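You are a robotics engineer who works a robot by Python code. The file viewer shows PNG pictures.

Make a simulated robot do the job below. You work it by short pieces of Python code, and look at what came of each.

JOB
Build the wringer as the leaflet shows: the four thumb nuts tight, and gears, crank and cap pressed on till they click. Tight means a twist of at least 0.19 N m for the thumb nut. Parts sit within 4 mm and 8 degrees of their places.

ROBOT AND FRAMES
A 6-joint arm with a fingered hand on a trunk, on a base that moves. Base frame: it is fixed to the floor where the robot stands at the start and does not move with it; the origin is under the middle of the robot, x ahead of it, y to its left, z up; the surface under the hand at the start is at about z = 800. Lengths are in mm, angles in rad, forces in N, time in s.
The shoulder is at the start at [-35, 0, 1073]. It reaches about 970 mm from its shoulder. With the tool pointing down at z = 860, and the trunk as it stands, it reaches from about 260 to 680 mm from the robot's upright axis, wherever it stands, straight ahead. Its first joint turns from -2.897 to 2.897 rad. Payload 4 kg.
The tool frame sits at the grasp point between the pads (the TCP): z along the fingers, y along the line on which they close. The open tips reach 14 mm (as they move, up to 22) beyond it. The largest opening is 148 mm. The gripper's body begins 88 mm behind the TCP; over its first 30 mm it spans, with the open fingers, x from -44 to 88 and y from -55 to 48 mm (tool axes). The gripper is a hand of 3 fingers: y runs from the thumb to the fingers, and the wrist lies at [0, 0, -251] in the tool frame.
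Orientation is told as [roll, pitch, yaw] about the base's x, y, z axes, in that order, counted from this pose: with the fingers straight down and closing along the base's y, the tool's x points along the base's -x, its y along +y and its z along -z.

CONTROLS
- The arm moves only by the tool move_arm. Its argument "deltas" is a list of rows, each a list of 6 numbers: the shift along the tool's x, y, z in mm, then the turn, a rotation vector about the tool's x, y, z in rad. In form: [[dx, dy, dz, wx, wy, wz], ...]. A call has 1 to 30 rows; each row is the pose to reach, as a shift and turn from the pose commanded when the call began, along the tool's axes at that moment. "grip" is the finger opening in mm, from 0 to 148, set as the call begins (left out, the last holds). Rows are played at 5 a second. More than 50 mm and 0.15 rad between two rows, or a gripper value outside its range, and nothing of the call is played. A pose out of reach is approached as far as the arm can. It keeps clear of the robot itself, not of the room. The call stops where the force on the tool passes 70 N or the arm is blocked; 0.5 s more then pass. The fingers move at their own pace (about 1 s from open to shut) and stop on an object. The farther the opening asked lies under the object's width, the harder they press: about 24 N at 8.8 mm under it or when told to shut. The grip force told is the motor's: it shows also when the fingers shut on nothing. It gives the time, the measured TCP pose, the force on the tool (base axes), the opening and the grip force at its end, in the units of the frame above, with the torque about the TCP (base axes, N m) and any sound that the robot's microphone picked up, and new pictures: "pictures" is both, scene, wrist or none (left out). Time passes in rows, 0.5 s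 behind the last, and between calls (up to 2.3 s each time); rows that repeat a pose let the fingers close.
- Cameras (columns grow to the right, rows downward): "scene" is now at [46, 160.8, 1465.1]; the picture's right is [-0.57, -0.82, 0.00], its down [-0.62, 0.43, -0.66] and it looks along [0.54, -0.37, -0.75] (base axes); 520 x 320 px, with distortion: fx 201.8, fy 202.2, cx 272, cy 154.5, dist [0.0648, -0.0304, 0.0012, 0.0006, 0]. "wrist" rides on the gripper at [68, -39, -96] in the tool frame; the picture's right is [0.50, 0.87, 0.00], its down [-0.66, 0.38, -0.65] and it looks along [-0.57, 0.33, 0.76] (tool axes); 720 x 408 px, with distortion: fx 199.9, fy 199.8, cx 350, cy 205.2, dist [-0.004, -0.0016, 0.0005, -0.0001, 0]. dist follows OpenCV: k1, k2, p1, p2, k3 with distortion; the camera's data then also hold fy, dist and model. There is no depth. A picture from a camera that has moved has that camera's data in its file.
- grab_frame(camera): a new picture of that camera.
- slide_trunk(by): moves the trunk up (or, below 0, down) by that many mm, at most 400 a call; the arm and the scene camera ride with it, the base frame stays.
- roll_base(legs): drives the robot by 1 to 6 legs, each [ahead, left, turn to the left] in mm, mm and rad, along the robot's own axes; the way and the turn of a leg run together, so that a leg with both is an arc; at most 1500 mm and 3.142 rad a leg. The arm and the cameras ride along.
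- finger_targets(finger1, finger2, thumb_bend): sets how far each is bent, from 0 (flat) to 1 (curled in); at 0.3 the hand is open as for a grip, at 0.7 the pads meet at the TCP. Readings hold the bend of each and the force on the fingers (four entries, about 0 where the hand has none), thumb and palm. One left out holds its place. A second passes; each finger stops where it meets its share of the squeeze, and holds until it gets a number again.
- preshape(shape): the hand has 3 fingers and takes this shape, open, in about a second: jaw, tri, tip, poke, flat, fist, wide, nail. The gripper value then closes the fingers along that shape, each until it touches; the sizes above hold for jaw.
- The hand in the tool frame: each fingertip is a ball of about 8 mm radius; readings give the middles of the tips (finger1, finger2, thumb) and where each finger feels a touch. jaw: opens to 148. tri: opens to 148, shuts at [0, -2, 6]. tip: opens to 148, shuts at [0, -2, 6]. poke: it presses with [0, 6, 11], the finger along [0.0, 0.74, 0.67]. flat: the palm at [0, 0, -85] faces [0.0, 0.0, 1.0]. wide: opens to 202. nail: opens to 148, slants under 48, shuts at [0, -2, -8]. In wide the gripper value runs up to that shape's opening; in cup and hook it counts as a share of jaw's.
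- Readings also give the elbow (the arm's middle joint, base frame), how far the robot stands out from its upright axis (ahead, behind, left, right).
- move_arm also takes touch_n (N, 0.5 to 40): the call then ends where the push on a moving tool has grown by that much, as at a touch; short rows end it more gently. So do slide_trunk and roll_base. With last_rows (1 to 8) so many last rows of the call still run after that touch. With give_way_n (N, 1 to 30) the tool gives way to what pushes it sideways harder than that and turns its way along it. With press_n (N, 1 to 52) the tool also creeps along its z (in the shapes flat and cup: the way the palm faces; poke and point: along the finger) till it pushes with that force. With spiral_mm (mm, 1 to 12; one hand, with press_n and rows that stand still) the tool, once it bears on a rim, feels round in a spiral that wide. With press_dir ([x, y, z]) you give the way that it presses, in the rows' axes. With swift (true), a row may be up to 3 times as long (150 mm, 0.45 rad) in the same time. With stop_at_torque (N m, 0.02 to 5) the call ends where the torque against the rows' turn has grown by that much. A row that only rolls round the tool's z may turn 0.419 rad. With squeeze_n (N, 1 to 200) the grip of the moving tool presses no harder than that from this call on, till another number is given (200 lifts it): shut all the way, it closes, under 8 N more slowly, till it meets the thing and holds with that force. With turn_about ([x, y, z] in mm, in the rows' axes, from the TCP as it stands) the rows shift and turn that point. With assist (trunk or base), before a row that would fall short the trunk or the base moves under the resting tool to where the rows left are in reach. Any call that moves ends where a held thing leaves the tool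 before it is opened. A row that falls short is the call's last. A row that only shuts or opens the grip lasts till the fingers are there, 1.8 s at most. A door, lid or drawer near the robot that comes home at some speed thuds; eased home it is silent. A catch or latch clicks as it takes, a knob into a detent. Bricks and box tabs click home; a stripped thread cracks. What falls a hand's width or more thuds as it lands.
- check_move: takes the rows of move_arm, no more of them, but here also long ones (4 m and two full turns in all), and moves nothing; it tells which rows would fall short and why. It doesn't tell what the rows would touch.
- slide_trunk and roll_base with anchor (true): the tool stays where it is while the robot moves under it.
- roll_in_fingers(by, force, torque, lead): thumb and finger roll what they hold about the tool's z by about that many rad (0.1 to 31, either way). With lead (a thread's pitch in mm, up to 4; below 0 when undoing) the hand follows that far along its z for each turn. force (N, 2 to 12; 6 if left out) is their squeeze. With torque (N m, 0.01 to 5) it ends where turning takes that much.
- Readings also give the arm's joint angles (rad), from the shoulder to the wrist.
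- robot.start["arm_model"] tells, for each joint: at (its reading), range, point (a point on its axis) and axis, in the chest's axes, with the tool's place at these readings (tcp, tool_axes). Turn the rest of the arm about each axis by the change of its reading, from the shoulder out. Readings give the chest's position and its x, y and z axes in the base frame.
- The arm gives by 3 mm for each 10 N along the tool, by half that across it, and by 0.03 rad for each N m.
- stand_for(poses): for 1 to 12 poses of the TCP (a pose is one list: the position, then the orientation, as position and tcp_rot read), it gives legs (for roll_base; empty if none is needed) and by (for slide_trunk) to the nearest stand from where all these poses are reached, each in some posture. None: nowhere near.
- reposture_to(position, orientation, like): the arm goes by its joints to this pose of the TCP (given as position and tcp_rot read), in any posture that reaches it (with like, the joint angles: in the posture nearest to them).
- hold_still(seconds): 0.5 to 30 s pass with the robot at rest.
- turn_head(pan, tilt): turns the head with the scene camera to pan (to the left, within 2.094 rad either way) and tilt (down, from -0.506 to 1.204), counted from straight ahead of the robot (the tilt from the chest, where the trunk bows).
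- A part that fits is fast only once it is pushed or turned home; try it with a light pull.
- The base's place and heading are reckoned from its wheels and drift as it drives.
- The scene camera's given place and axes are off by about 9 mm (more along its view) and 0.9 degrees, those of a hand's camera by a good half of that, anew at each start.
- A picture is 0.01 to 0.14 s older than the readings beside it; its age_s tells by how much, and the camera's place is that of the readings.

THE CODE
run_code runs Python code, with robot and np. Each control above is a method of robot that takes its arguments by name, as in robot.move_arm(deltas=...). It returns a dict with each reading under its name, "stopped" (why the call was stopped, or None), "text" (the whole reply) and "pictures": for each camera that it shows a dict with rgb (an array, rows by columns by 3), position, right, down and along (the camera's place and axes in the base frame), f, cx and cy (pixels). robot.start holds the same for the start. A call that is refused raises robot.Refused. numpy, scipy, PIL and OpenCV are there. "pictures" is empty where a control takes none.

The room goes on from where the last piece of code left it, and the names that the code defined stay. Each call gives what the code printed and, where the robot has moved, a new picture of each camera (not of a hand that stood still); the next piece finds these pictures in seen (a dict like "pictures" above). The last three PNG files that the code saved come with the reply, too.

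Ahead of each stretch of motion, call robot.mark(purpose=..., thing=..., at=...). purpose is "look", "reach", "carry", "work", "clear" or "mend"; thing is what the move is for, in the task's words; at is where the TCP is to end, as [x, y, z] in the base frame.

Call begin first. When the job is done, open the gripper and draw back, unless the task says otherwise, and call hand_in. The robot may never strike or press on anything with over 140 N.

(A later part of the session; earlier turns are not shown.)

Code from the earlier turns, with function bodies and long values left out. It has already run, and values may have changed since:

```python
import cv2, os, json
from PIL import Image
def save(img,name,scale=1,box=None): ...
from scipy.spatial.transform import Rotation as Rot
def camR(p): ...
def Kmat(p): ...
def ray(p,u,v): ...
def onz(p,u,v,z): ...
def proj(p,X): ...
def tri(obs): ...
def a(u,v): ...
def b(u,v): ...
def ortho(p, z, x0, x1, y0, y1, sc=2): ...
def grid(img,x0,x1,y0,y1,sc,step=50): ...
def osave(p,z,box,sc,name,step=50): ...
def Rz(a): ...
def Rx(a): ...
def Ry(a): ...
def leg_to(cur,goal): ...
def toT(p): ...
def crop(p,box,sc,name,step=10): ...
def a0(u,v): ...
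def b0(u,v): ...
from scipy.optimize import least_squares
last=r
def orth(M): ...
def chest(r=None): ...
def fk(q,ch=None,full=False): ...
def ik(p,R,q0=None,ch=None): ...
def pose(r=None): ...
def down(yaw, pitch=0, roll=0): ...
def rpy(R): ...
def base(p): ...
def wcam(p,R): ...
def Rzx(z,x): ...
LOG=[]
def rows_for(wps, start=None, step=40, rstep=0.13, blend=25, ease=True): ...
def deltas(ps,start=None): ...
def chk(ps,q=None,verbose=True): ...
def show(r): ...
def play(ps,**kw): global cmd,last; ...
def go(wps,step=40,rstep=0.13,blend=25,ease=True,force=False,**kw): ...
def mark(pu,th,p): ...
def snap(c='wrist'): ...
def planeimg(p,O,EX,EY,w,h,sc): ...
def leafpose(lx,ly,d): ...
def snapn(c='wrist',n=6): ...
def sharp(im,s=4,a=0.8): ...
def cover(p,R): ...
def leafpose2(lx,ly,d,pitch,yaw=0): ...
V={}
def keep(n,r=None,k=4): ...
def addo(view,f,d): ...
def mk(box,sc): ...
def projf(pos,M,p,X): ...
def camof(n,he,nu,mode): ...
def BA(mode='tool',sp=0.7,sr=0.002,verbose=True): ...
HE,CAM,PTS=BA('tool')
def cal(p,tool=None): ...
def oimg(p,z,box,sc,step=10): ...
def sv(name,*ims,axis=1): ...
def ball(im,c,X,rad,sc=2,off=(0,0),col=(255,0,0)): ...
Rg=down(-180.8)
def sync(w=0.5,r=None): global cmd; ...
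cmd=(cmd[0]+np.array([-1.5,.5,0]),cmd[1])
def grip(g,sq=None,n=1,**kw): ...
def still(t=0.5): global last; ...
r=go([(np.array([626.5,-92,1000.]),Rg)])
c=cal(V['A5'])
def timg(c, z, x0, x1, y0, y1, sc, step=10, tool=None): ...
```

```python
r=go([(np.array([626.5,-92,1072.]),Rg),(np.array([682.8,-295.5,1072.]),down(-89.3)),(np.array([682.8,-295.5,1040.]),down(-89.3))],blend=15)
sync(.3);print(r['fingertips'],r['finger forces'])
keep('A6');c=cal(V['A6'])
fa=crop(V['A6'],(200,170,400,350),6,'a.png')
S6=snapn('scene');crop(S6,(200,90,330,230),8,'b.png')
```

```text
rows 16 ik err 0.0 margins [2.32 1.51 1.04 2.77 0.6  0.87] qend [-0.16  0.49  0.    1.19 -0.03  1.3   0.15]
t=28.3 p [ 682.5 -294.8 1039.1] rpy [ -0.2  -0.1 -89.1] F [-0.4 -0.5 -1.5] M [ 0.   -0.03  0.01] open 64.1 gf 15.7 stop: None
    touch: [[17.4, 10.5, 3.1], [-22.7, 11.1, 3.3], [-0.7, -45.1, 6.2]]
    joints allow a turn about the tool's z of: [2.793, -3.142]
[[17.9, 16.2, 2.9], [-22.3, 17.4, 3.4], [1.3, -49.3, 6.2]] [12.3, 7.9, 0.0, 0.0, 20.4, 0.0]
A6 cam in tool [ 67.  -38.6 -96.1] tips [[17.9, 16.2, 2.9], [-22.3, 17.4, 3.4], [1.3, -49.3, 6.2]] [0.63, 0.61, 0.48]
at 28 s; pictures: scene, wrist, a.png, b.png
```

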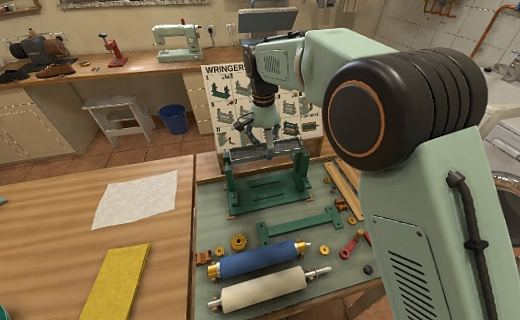

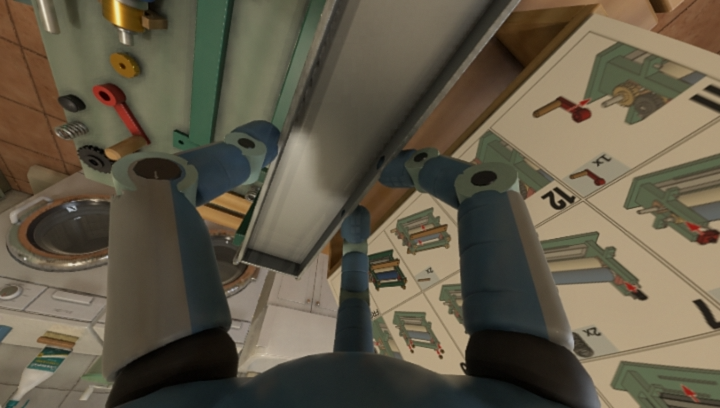

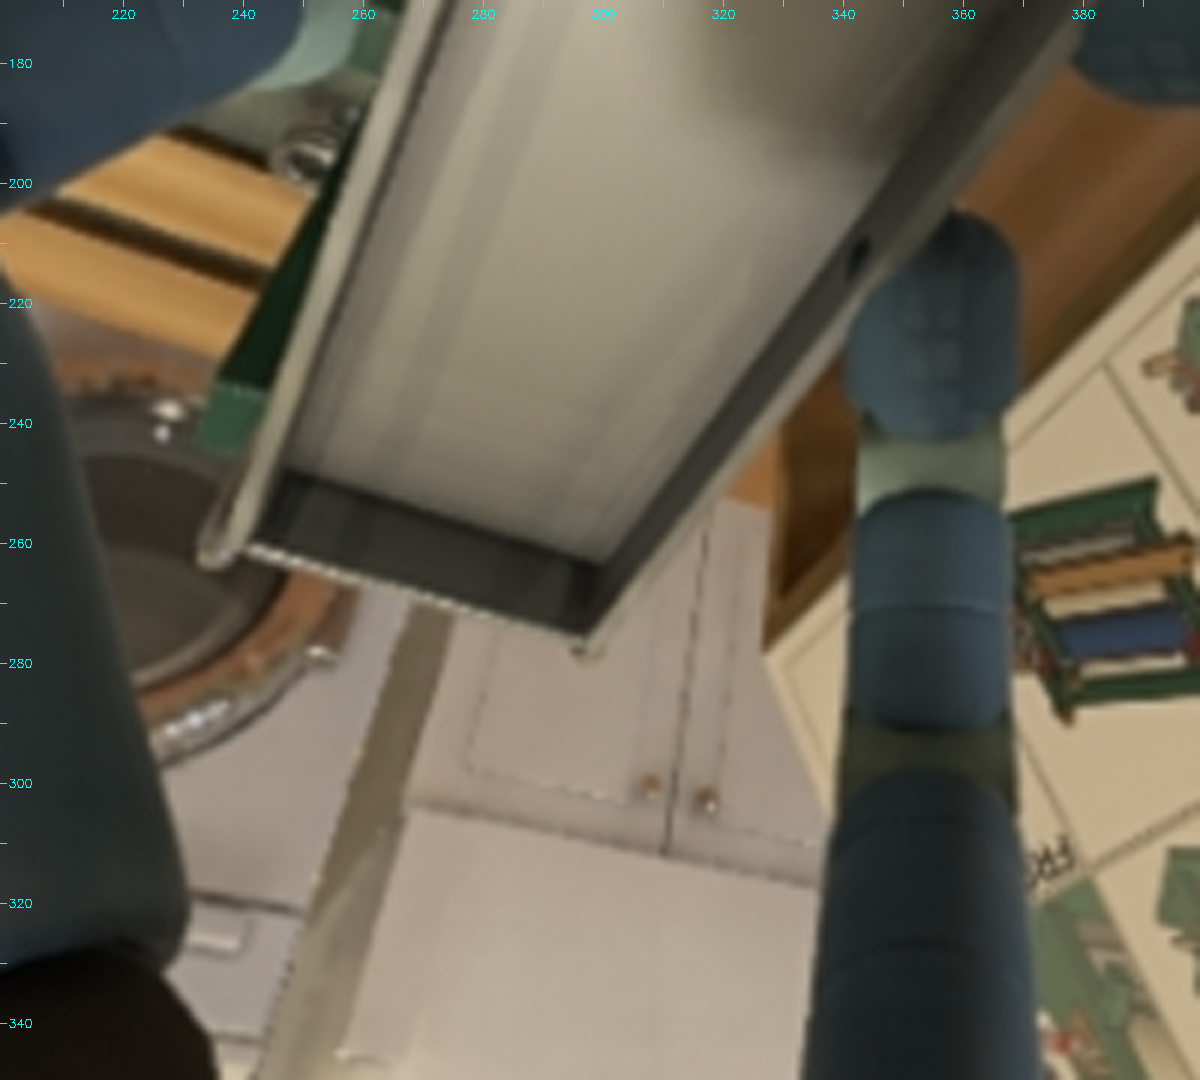

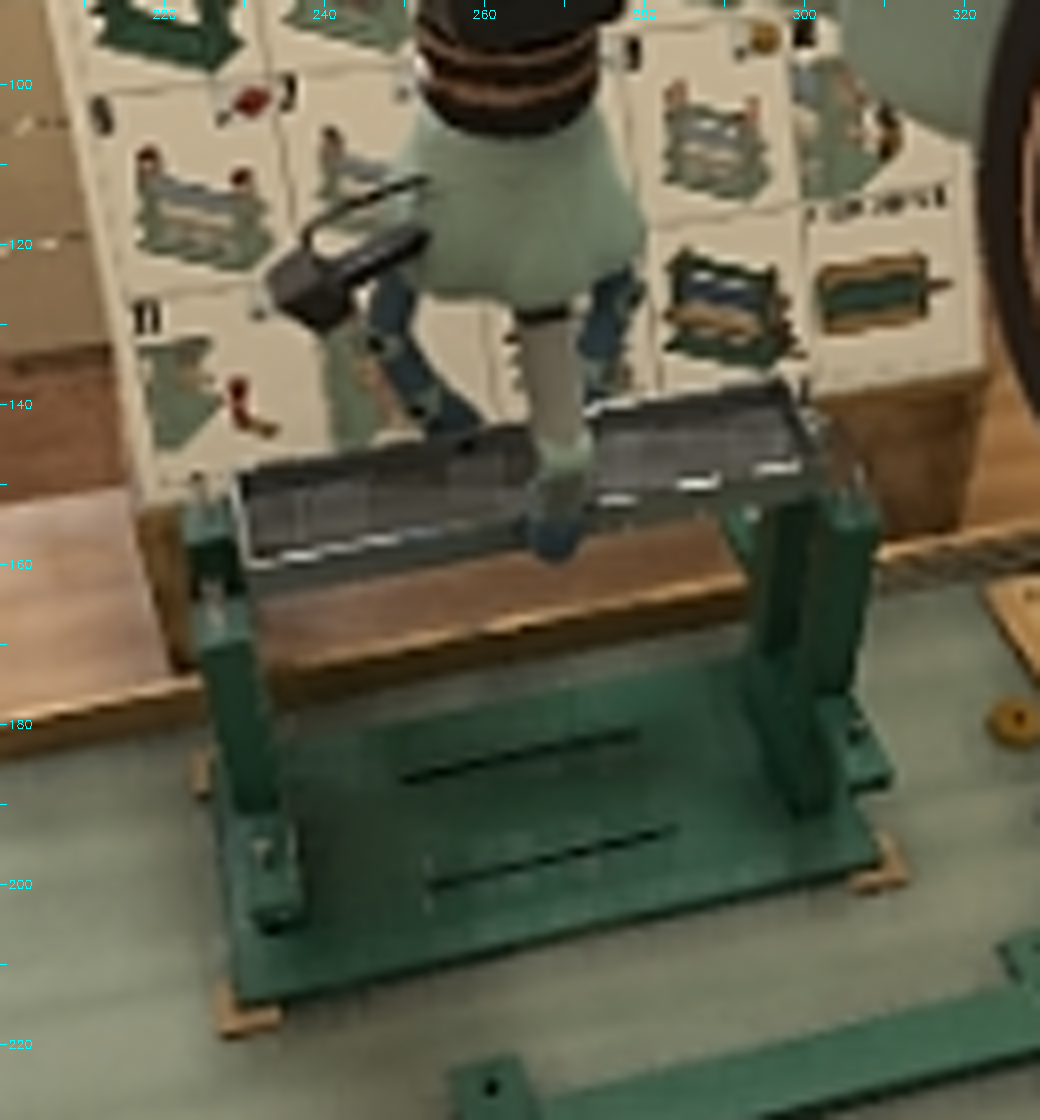

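```python
from scipy.ndimage import map_coordinates,gaussian_filter
def draw(c,segs,box,sc,name=None,col=(255,0,0),pts=None,gain=1.0):
    im=np.clip(c['rgb'][box[1]:box[3],box[0]:box[2]]*gain,0,255).astype(np.uint8)
    im=cv2.resize(im,None,fx=sc,fy=sc,interpolation=cv2.INTER_CUBIC).copy();ov=im.copy()
    for sg in segs:
        sg=np.array(sg,float)
        P=np.linspace(sg[0],sg[1],25) if len(sg)==2 else sg
        Xc=(P-c['position'])@camR(c);ok=(Xc[:,2]>5)&((Xc[:,0]**2+Xc[:,1]**2)<(3 if c['rgb'].shape[1]==520 else 7)*Xc[:,2]**2)
        if ok.sum()<2: continue
        cv2.polylines(ov,[np.round(((proj(c,P[ok])-box[:2]+.5)*sc-.5)*8).astype(np.int32)],False,col,1,cv2.LINE_AA,3)
    im=cv2.addWeighted(im,.3,ov,.7,0)
    if pts is not None:
        for u,v in pts: cv2.circle(im,(int((u-box[0]+.5)*sc),int((v-box[1]+.5)*sc)),2,(0,255,255),-1)
    if name: Image.fromarray(im).save(name)
    return im
def boxe(x0,x1,y0,y1,z0,z1):
    e=[]
    for z in(z0,z1): e+=[[(x0,y0,z),(x1,y0,z)],[(x1,y0,z),(x1,y1,z)],[(x1,y1,z),(x0,y1,z)],[(x0,y1,z),(x0,y0,z)]]
    if z0!=z1: e+=[[(x,y,z0),(x,y,z1)] for x in(x0,x1) for y in(y0,y1)]
    return [np.array(s_,float) for s_ in e]
def circ(c,rad,ax=2,n=37):
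    t=np.linspace(0,2*np.pi,n);P=np.zeros((n,3));i,j=[(1,2),(0,2),(0,1)][ax];P[:,i]=rad*np.cos(t);P[:,j]=rad*np.sin(t);return P+np.array(c,float)
def xf(segs,p,R): return [np.array(s_)@R.T+p for s_ in segs]
def fitpick(model,x0,sig,picks,verbose=True):
    # model(x)->dict name: point (3,) or polyline (n,3); picks: list of (cam,name,u,v)
    x0=np.array(x0,float);sig=np.array(sig,float)
    def res(x):
        m=model(x);o=[]
        for c,n,u,v in picks:
            g=np.array(m[n],float)
            if g.ndim==1: o+=list(projf(c['position'],camR(c),c,g[None])[0]-(u,v))
            else:
                if len(g)==2: g=np.linspace(g[0],g[1],12)
                q=projf(c['position'],camR(c),c,g);a_=q[:-1];d=q[1:]-a_;t=np.clip(((np.array([u,v])-a_)*d).sum(1)/(d*d).sum(1),0,1)
                i=np.argmin(np.linalg.norm(a_+t[:,None]*d-(u,v),axis=1))
                o.append((d[i,0]*(v-a_[i,1])-d[i,1]*(u-a_[i,0]))/np.linalg.norm(d[i]))
        return np.array(o)
    o=least_squares(lambda y:np.r_[res(x0+y*sig)/0.5,y],np.zeros(len(x0)),loss='soft_l1',f_scale=2.,diff_step=None)
    x=x0+o.x*sig;sd=np.sqrt(np.diag(np.linalg.inv(o.jac.T@o.jac)))*sig
    if verbose: print('x',x.round(2),'\nsd',sd.round(2),'\nres',res(x).round(1))
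    return x
def P6(x): return np.array(x[:3]),Rot.from_rotvec(np.radians(x[3:6])).as_matrix()
fb=crop(V['A6'],(260,0,540,180),5,'a.png')
# frame model
def frame_edges(F):
    u,v,z=F['u'],F['v'],F['z'];e=[]
    for sv_ in(-1,1):
        for su in(-1,1):
            e+=boxe(su*F['slot']/2,su*F['out'],sv_*125-F['t']/2,sv_*125+F['t']/2,F['base'],F['top'])
            e+=[circ((su*F['su'],sv_*125,F['stud']),3),circ((su*F['su'],sv_*125,F['top']),3)]
        e+=boxe(-F['slot']/2,F['slot']/2,sv_*125-F['t']/2,sv_*125+F['t']/2,F['sill'],F['sill'])
    return xf(e,np.array([u,v,z]),Rz(np.radians(F['a'])))
FR=dict(u=668.6,v=-295.4,z=0,a=0,slot=35,out=40,t=20,base=823,top=1013,stud=1034,su=29,sill=870)
draw(CAM['A1'],frame_edges(FR),(280,0,490,290),4.8,'b.png',gain=1.4)
draw(cal(V['A5']),frame_edges(FR),(420,20,720,340),4.2,'c.png',gain=1.5)
```

```text
at 28 s; pictures: a.png, b.png, c.png
```

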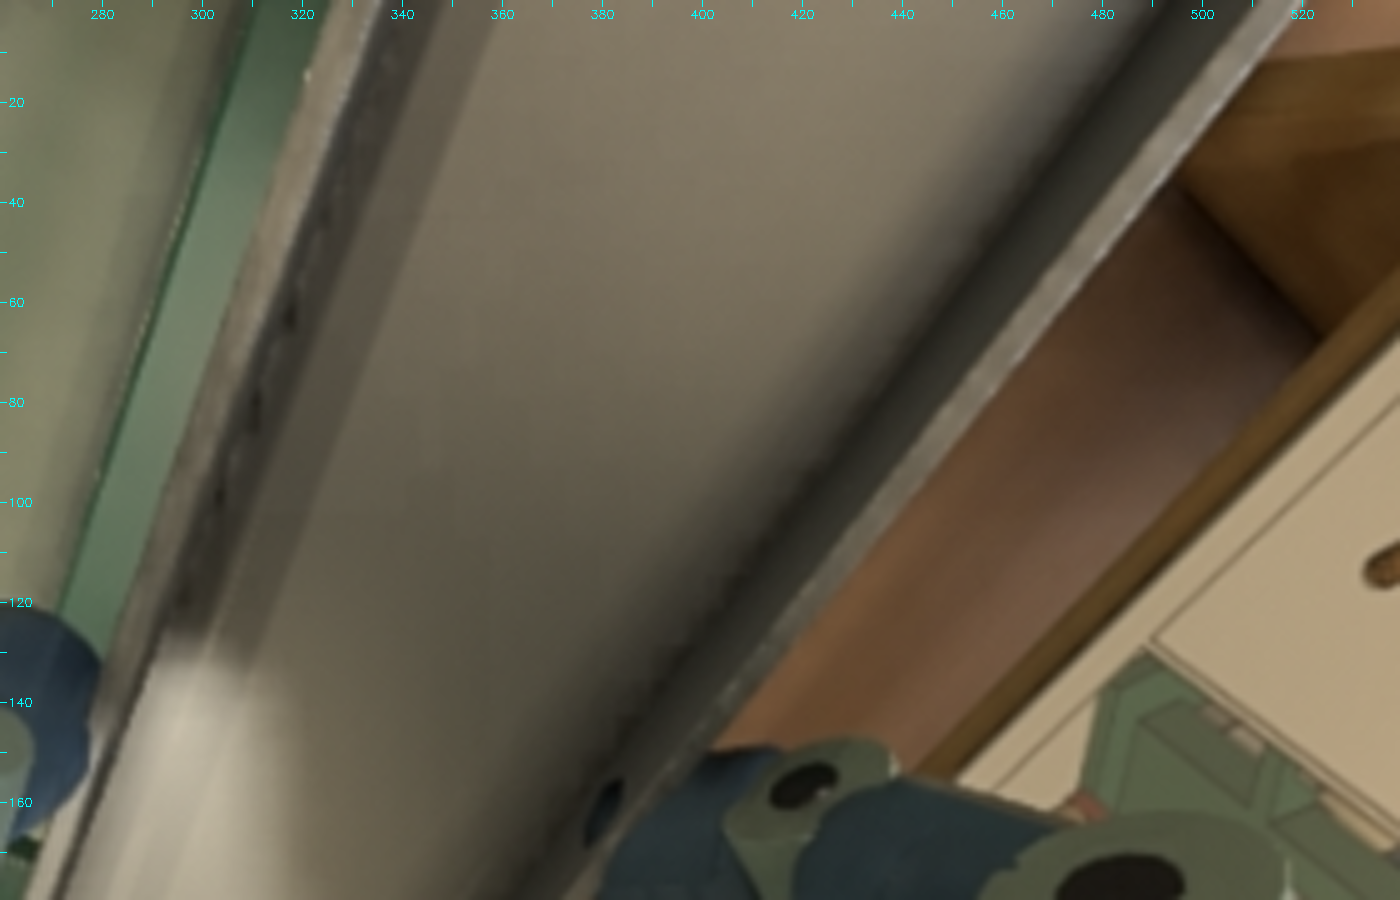

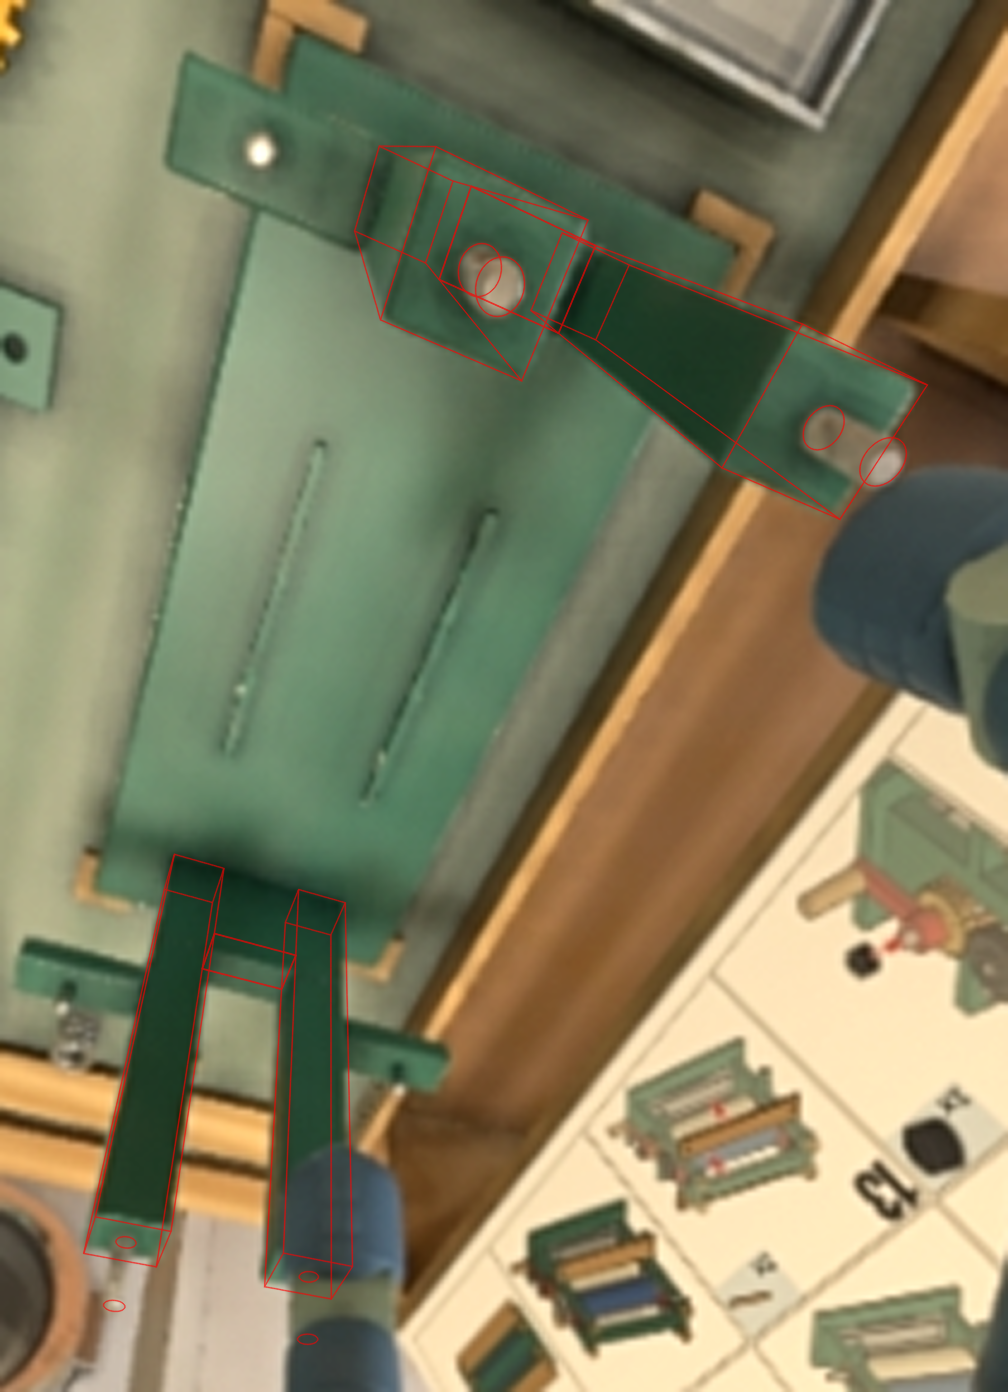

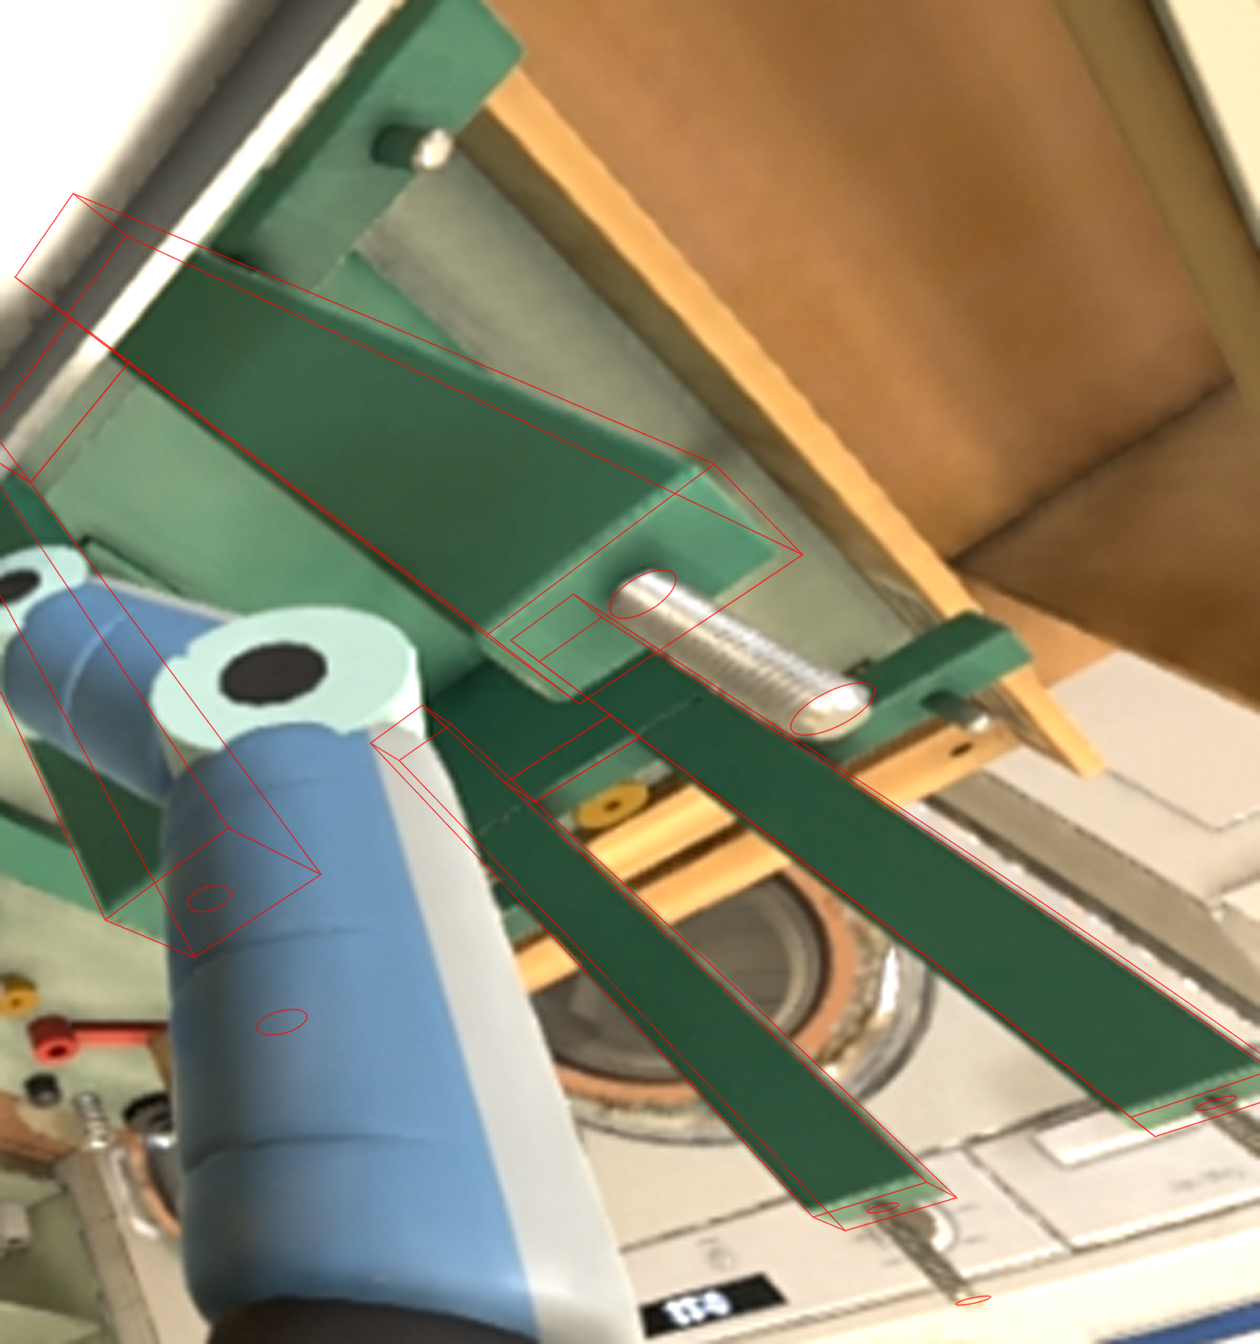

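```python
FR.update(t=18,slot=36,sill=877)
c=cal(V['A6'])
def pk(f,c,name,*uv): return [(c,name,*f(u,v)[1:]) for u,v in uv]
picks=pk(fb,c,'l',(328,5),(262,210),(182,440),(112,640))+pk(fb,c,'li',(378,5),(292,245),(205,480),(130,700))+pk(fb,c,'r',(1292,25),(1130,228),(960,437),(790,655),(725,740))+pk(fa,c,'l',(405,5),(340,215),(275,400))+pk(fa,c,'r',(960,205),(800,395),(650,580))+pk(fa,c,'e',(330,588),(500,632))+pk(fa,c,'fl',(290,468))+pk(fa,c,'fr',(604,568))
tp,tR=V['A6']['tool']
def traym(x):
    p,R=P6(x);T=lambda *q:tp+(np.array(q,float)@R.T+p)@tR.T;L=114.25;W=28;t=x[7];H=x[6]
    return dict(l=T((-L,-W,0),(L,-W,0)),r=T((-L,W,0),(L,W,0)),li=T((-L,-W+t,0),(L,-W+t,0)),e=T((-L,-W,0),(-L,W,0)),fl=T((-L+t,-W+t,H))[0],fr=T((-L+t,W-t,H))[0],c=T((0,0,0))[0],
                all=[tp+(s_@R.T+p)@tR.T for s_ in boxe(-L,L,-W,W,0,H+2)])
x=fitpick(traym,[0,-16,1,0,0,0,14,2.5],[3,5,4,4,4,4,2,.5],picks)
m=traym(x);print(m['c'],m['l'],m['r'])
draw(c,m['all']+frame_edges(FR),(200,0,540,300),4,'a.png',gain=1.3)
draw(CAM['S3']|{'rgb':S6['rgb']},m['all']+frame_edges(FR),(210,125,320,220),11,'b.png',gain=1.2)
```

```text
x [ -4.26 -16.23   0.2   -1.65   0.89   0.15  14.29   2.88] 
sd [1.42 0.11 0.37 0.72 0.24 0.08 0.55 0.12] 
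res [-0.4  0.5  0.2 -0.2 -0.2  0.1 -0.2  0.7  0.   0.  -0.5  0.1  0.6 -0.6  0.3 -0.1  0.4 -0.7 -1.   0.5 -0.2 -0.2  0.2 -0.3 -0.3]
[ 666.36  -299.337 1038.953] [[ 639.815 -413.909 1036.56 ]
 [ 636.927 -185.452 1039.902]] [[ 695.792 -413.223 1038.004]
 [ 692.904 -184.765 1041.346]]
at 28 s; pictures: a.png, b.png
```

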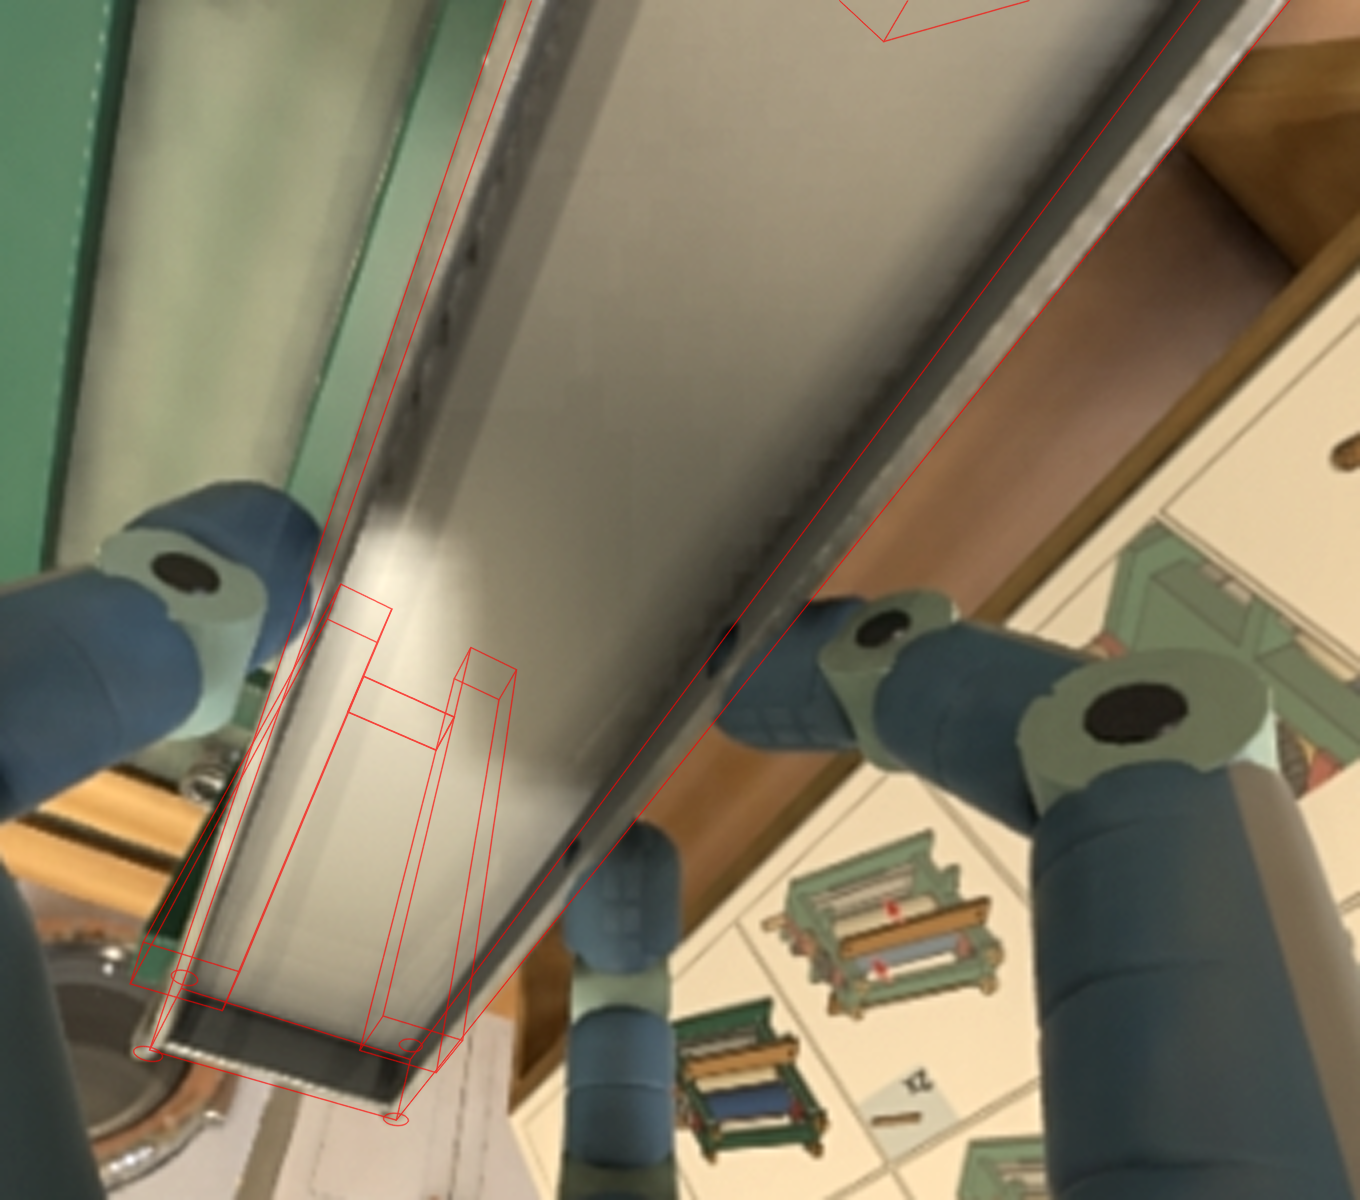

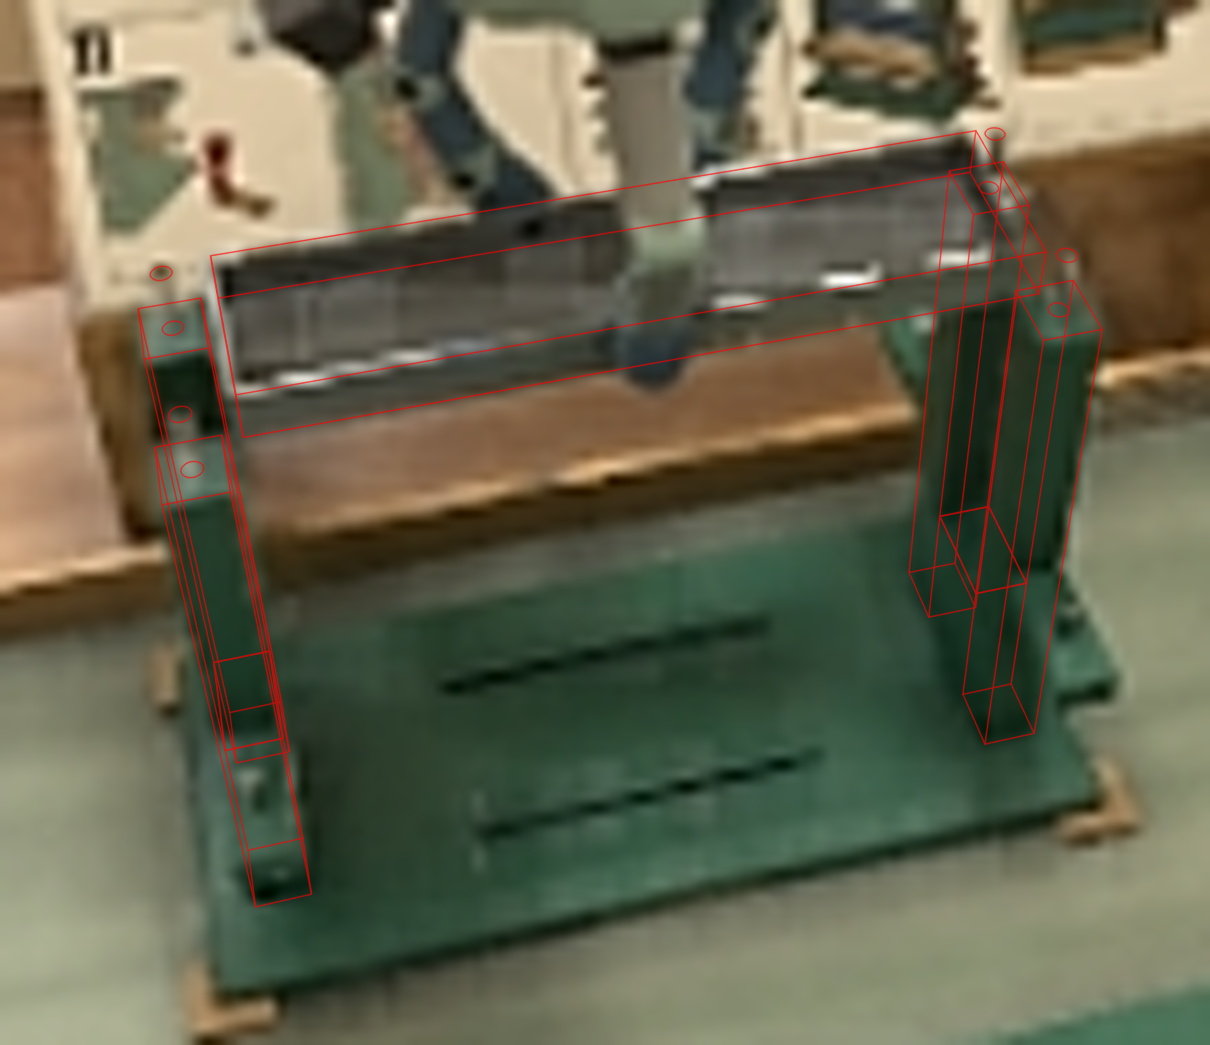

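```python
Rp=Rx(np.radians(-0.8))@Ry(np.radians(1.0))@Rz(np.radians(-0.7))@cmd[1]
p0=cmd[0]+np.array([2.2,2.4,0]);print(p0)
r=go([(p0+[0,0,-5],Rp),(p0+[0,0,-24],Rp)],step=8,blend=2,ease=False,touch_n=2.5)
print(r['fingertips'],r['finger forces'])
keep('A7');c=cal(V['A7'])
draw(c,frame_edges(FR),(200,170,400,350),6,'a.png',gain=1.3)
```

```text
[ 684.917 -292.9   1039.73 ]
rows 4 ik err 0.0 margins [2.69 1.53 1.13 2.82 0.69 2.83] qend [-0.17  0.52  0.    1.19 -0.04  1.28  0.17]
t=30.3 p [ 685.4 -294.1 1016.3] rpy [ -1.1  -0.3 -89.9] F [ 0.1 -3.2 -0.5] M [0.14 0.01 0.13] open 64.6 gf 14.8 stop: stopped in row 4: the force on the tool changed by as much as was asked; the commanded pose now lies on the row's line, as far along as the tool got
    touch: [[16.5, 11.1, 2.0], [-23.8, 10.9, 2.8], [-0.2, -45.1, 6.4]]
    joints allow a turn about the tool's z of: [2.793, -3.142]
    stopped in row 4: the force on the tool changed by as much as was asked; the commanded pose now lies on the row's line, as far along as the tool got
[[16.8, 15.5, 2.7], [-23.0, 16.2, 3.3], [0.2, -49.6, 5.2]] [12.9, 8.0, 0.0, 0.0, 20.9, 0.1]
A7 cam in tool [ 66.7 -39.3 -95.9] tips [[16.8, 15.5, 2.7], [-23.0, 16.2, 3.3], [0.2, -49.6, 5.2]] [0.63, 0.6, 0.47]
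at 30 s; pictures: scene, wrist, a.png
```

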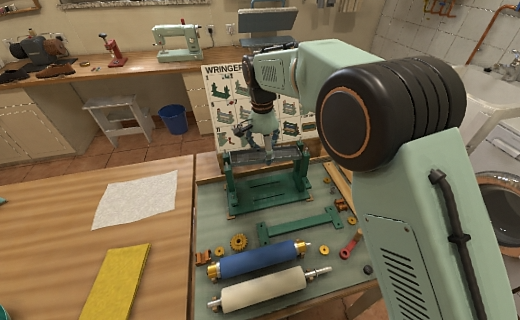

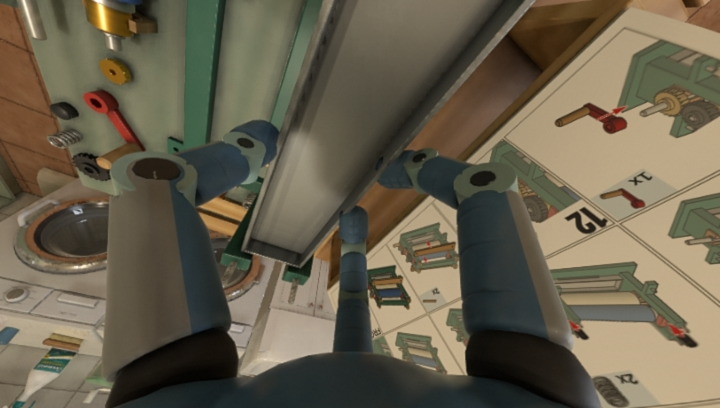

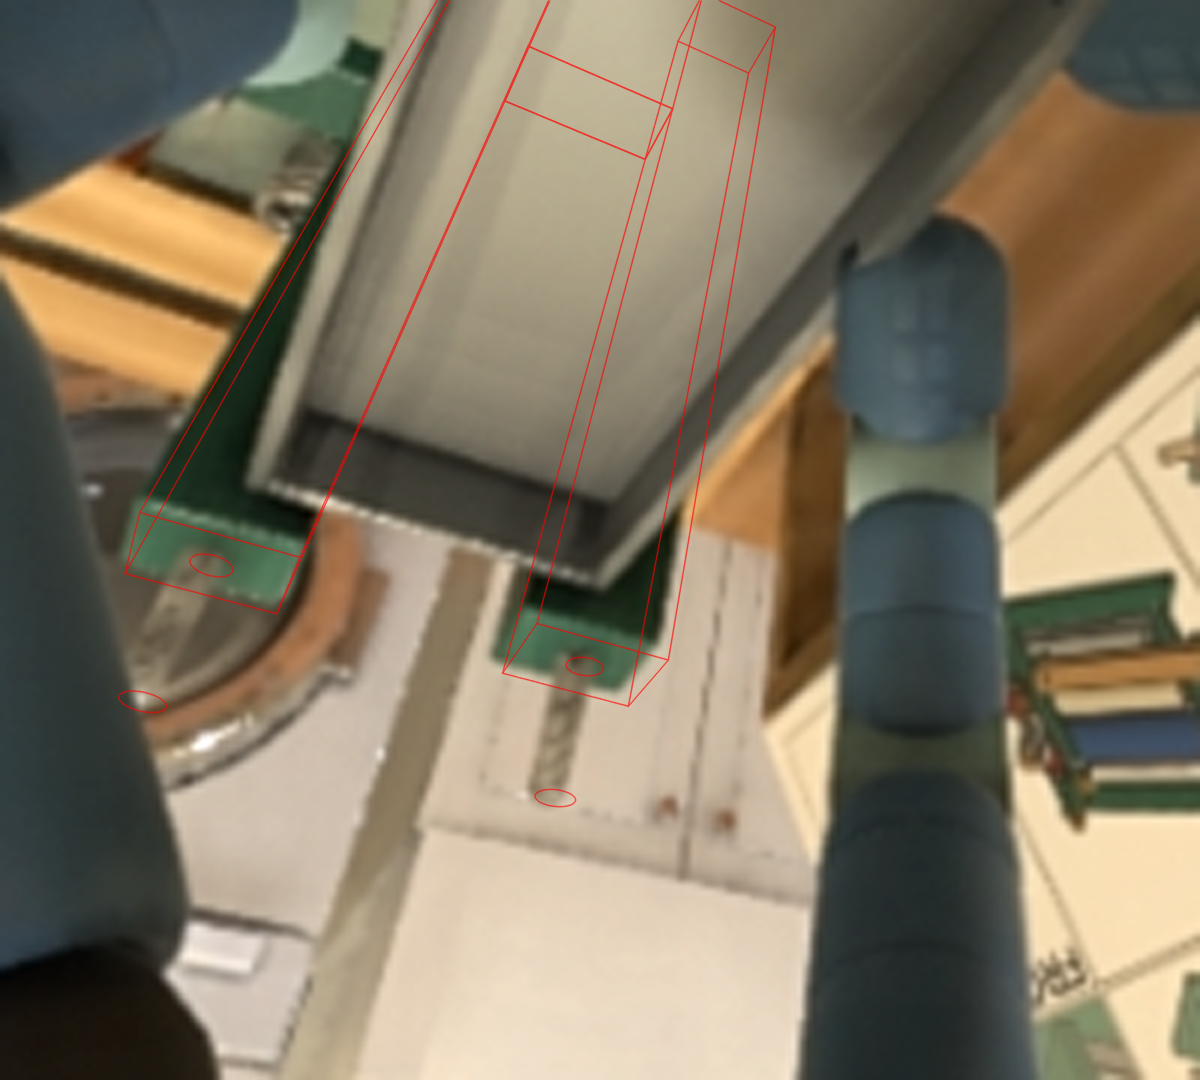

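```python
S7=snapn('scene',8)
fb=crop(V['A7'],(260,0,540,180),5,'a.png')
draw(CAM['S3']|{'rgb':S7['rgb']},[],(210,125,320,190),12,'b.png',gain=1.2)
fa=mk((200,170),6)
```

```text
at 30 s; pictures: a.png, b.png
```

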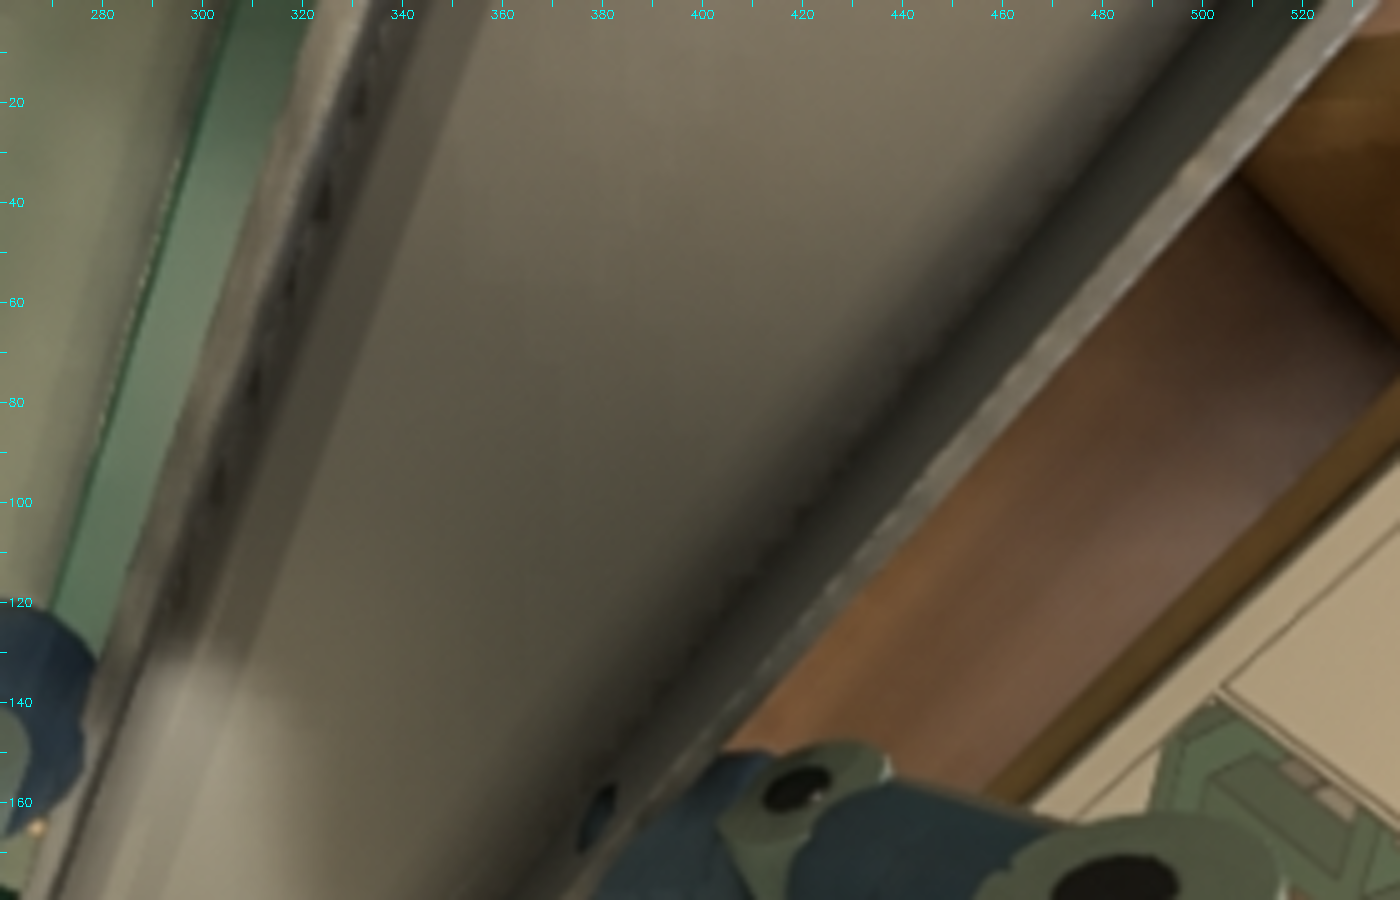

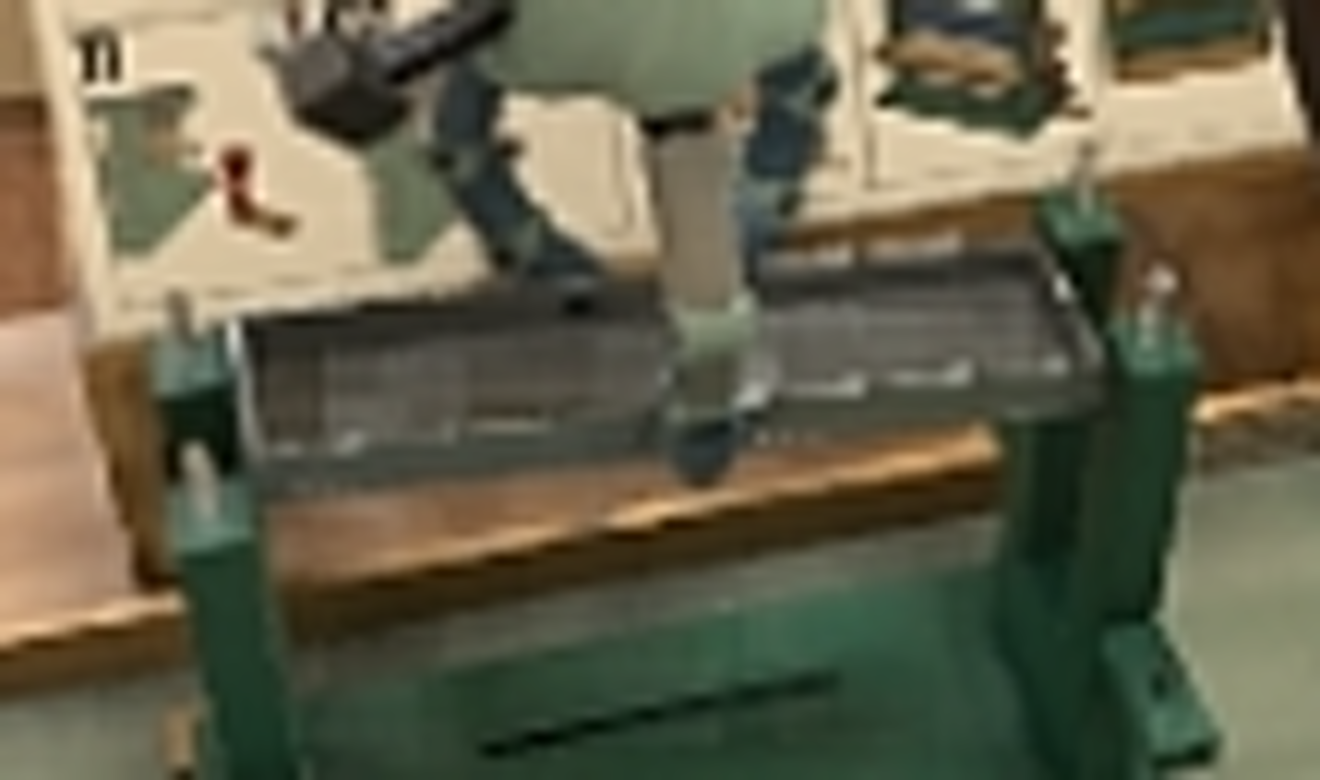

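```python
c=cal(V['A7']);tp,tR=V['A7']['tool']
picks=pk(fb,c,'l',(318,5),(255,210),(175,440),(105,640))+pk(fb,c,'li',(372,5),(288,245),(205,480),(125,700))+pk(fb,c,'r',(1368,20),(1238,172),(1050,385),(860,595),(725,745))+pk(fa,c,'l',(405,5),(340,185),(262,430))+pk(fa,c,'r',(945,208),(790,385),(650,540))+pk(fa,c,'e',(330,515),(500,565))+pk(fa,c,'fl',(305,410))+pk(fa,c,'fr',(612,503))
x=fitpick(traym,[0,-16,1,0,4,0,14.3,2.9],[5,5,4,4,4,4,1,.2],picks)
m=traym(x);print(m['c'],m['l'],m['r'])
# posts
for n,(u,v) in dict(FRin_near=(143,497),FRin_far=(305,538),BRin_near=(527,607),BRin_far=(658,642),FRout_near=(125,556),FRout_far=(280,598),BRout_near=(494,655),BRout_far=(620,692)).items():
    print(n,onz(c,*fa(u,v)[1:],1013).round(1),onz(c,*fa(u,v)[1:],1011).round(1))
```

```text
x [ -1.83 -16.56   0.09  -0.22   5.55   0.56  14.04   2.99] 
sd [1.37 0.11 0.44 0.69 0.22 0.09 0.48 0.11] 
res [-0.4  0.8  0.2 -0.4 -0.6  0.1  0.5  0.4 -0.1  0.4  0.3 -0.4 -0.9  0.2 -0.6 -0.2  0.2  0.3 -0.2 -0.2  0.2 -0.1 -0.2 -0.1  0.1]
[ 668.794 -295.99  1016.532] [[ 639.728 -409.541 1006.615]
 [ 641.869 -181.991 1027.321]] [[ 695.719 -409.988 1005.743]
 [ 697.861 -182.438 1026.449]]
FRin_near [ 628.6 -407.3 1013. ] [ 628.1 -410.8 1011. ]
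FRin_far [ 650.3 -406.  1013. ] [ 650.3 -409.5 1011. ]
BRin_near [ 683.9 -407.6 1013. ] [ 684.5 -411.2 1011. ]
BRin_far [ 705.2 -407.1 1013. ] [ 706.2 -410.6 1011. ]
FRout_near [ 628.1 -424.4 1013. ] [ 627.6 -428.3 1011. ]
FRout_far [ 650.3 -424.5 1013. ] [ 650.2 -428.4 1011. ]
BRout_near [ 683.7 -424.5 1013. ] [ 684.4 -428.3 1011. ]
BRout_far [ 705.7 -425.6 1013. ] [ 706.8 -429.5 1011. ]
at 30 s; pictures: none, as the robot has not moved
```

```python
cmd=(np.array([685.0,-293.1,1016.3]),Rp)
mark('mend','tray',[685,-295,985])
Rp2=Rx(np.radians(-3.5))@Rz(np.radians(0.5))@Ry(np.radians(-0.8))@Rp
r=play([(np.array([684.9,-295.2,1017.]),Rp),(np.array([684.9,-295.0,1013.]),Rp2),(np.array([684.9,-294.9,1003.]),Rp2),(np.array([684.9,-294.9,990.]),Rp2)],touch_n=5)
print(r['fingertips'],r['finger forces'])
keep('A8');fb=crop(V['A8'],(220,0,550,290),4.2,'a.png')
```

```text
t=32.1 p [ 684.  -295.7  989.5] rpy [ -0.2  -4.1 -89.4] F [ 0.  -0.2 -2.8] M [ 0.02 -0.04  0.01] open 64.5 gf 14.7 stop: None
    touch: [[18.5, 11.3, 4.3], [-22.8, 9.1, 2.5], [-0.4, -45.4, 6.2]]
    joints allow a turn about the tool's z of: [2.793, -3.142]
[[18.2, 15.9, 2.8], [-23.0, 16.2, 3.3], [0.2, -49.6, 5.2]] [12.2, 8.8, 0.1, 0.0, 21.0, 0.0]
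A8 cam in tool [ 69.9 -39.4 -95.7] tips [[18.2, 15.9, 2.8], [-23.0, 16.2, 3.3], [0.2, -49.6, 5.2]] [0.63, 0.6, 0.47]
at 32 s; pictures: scene, wrist, a.png
```

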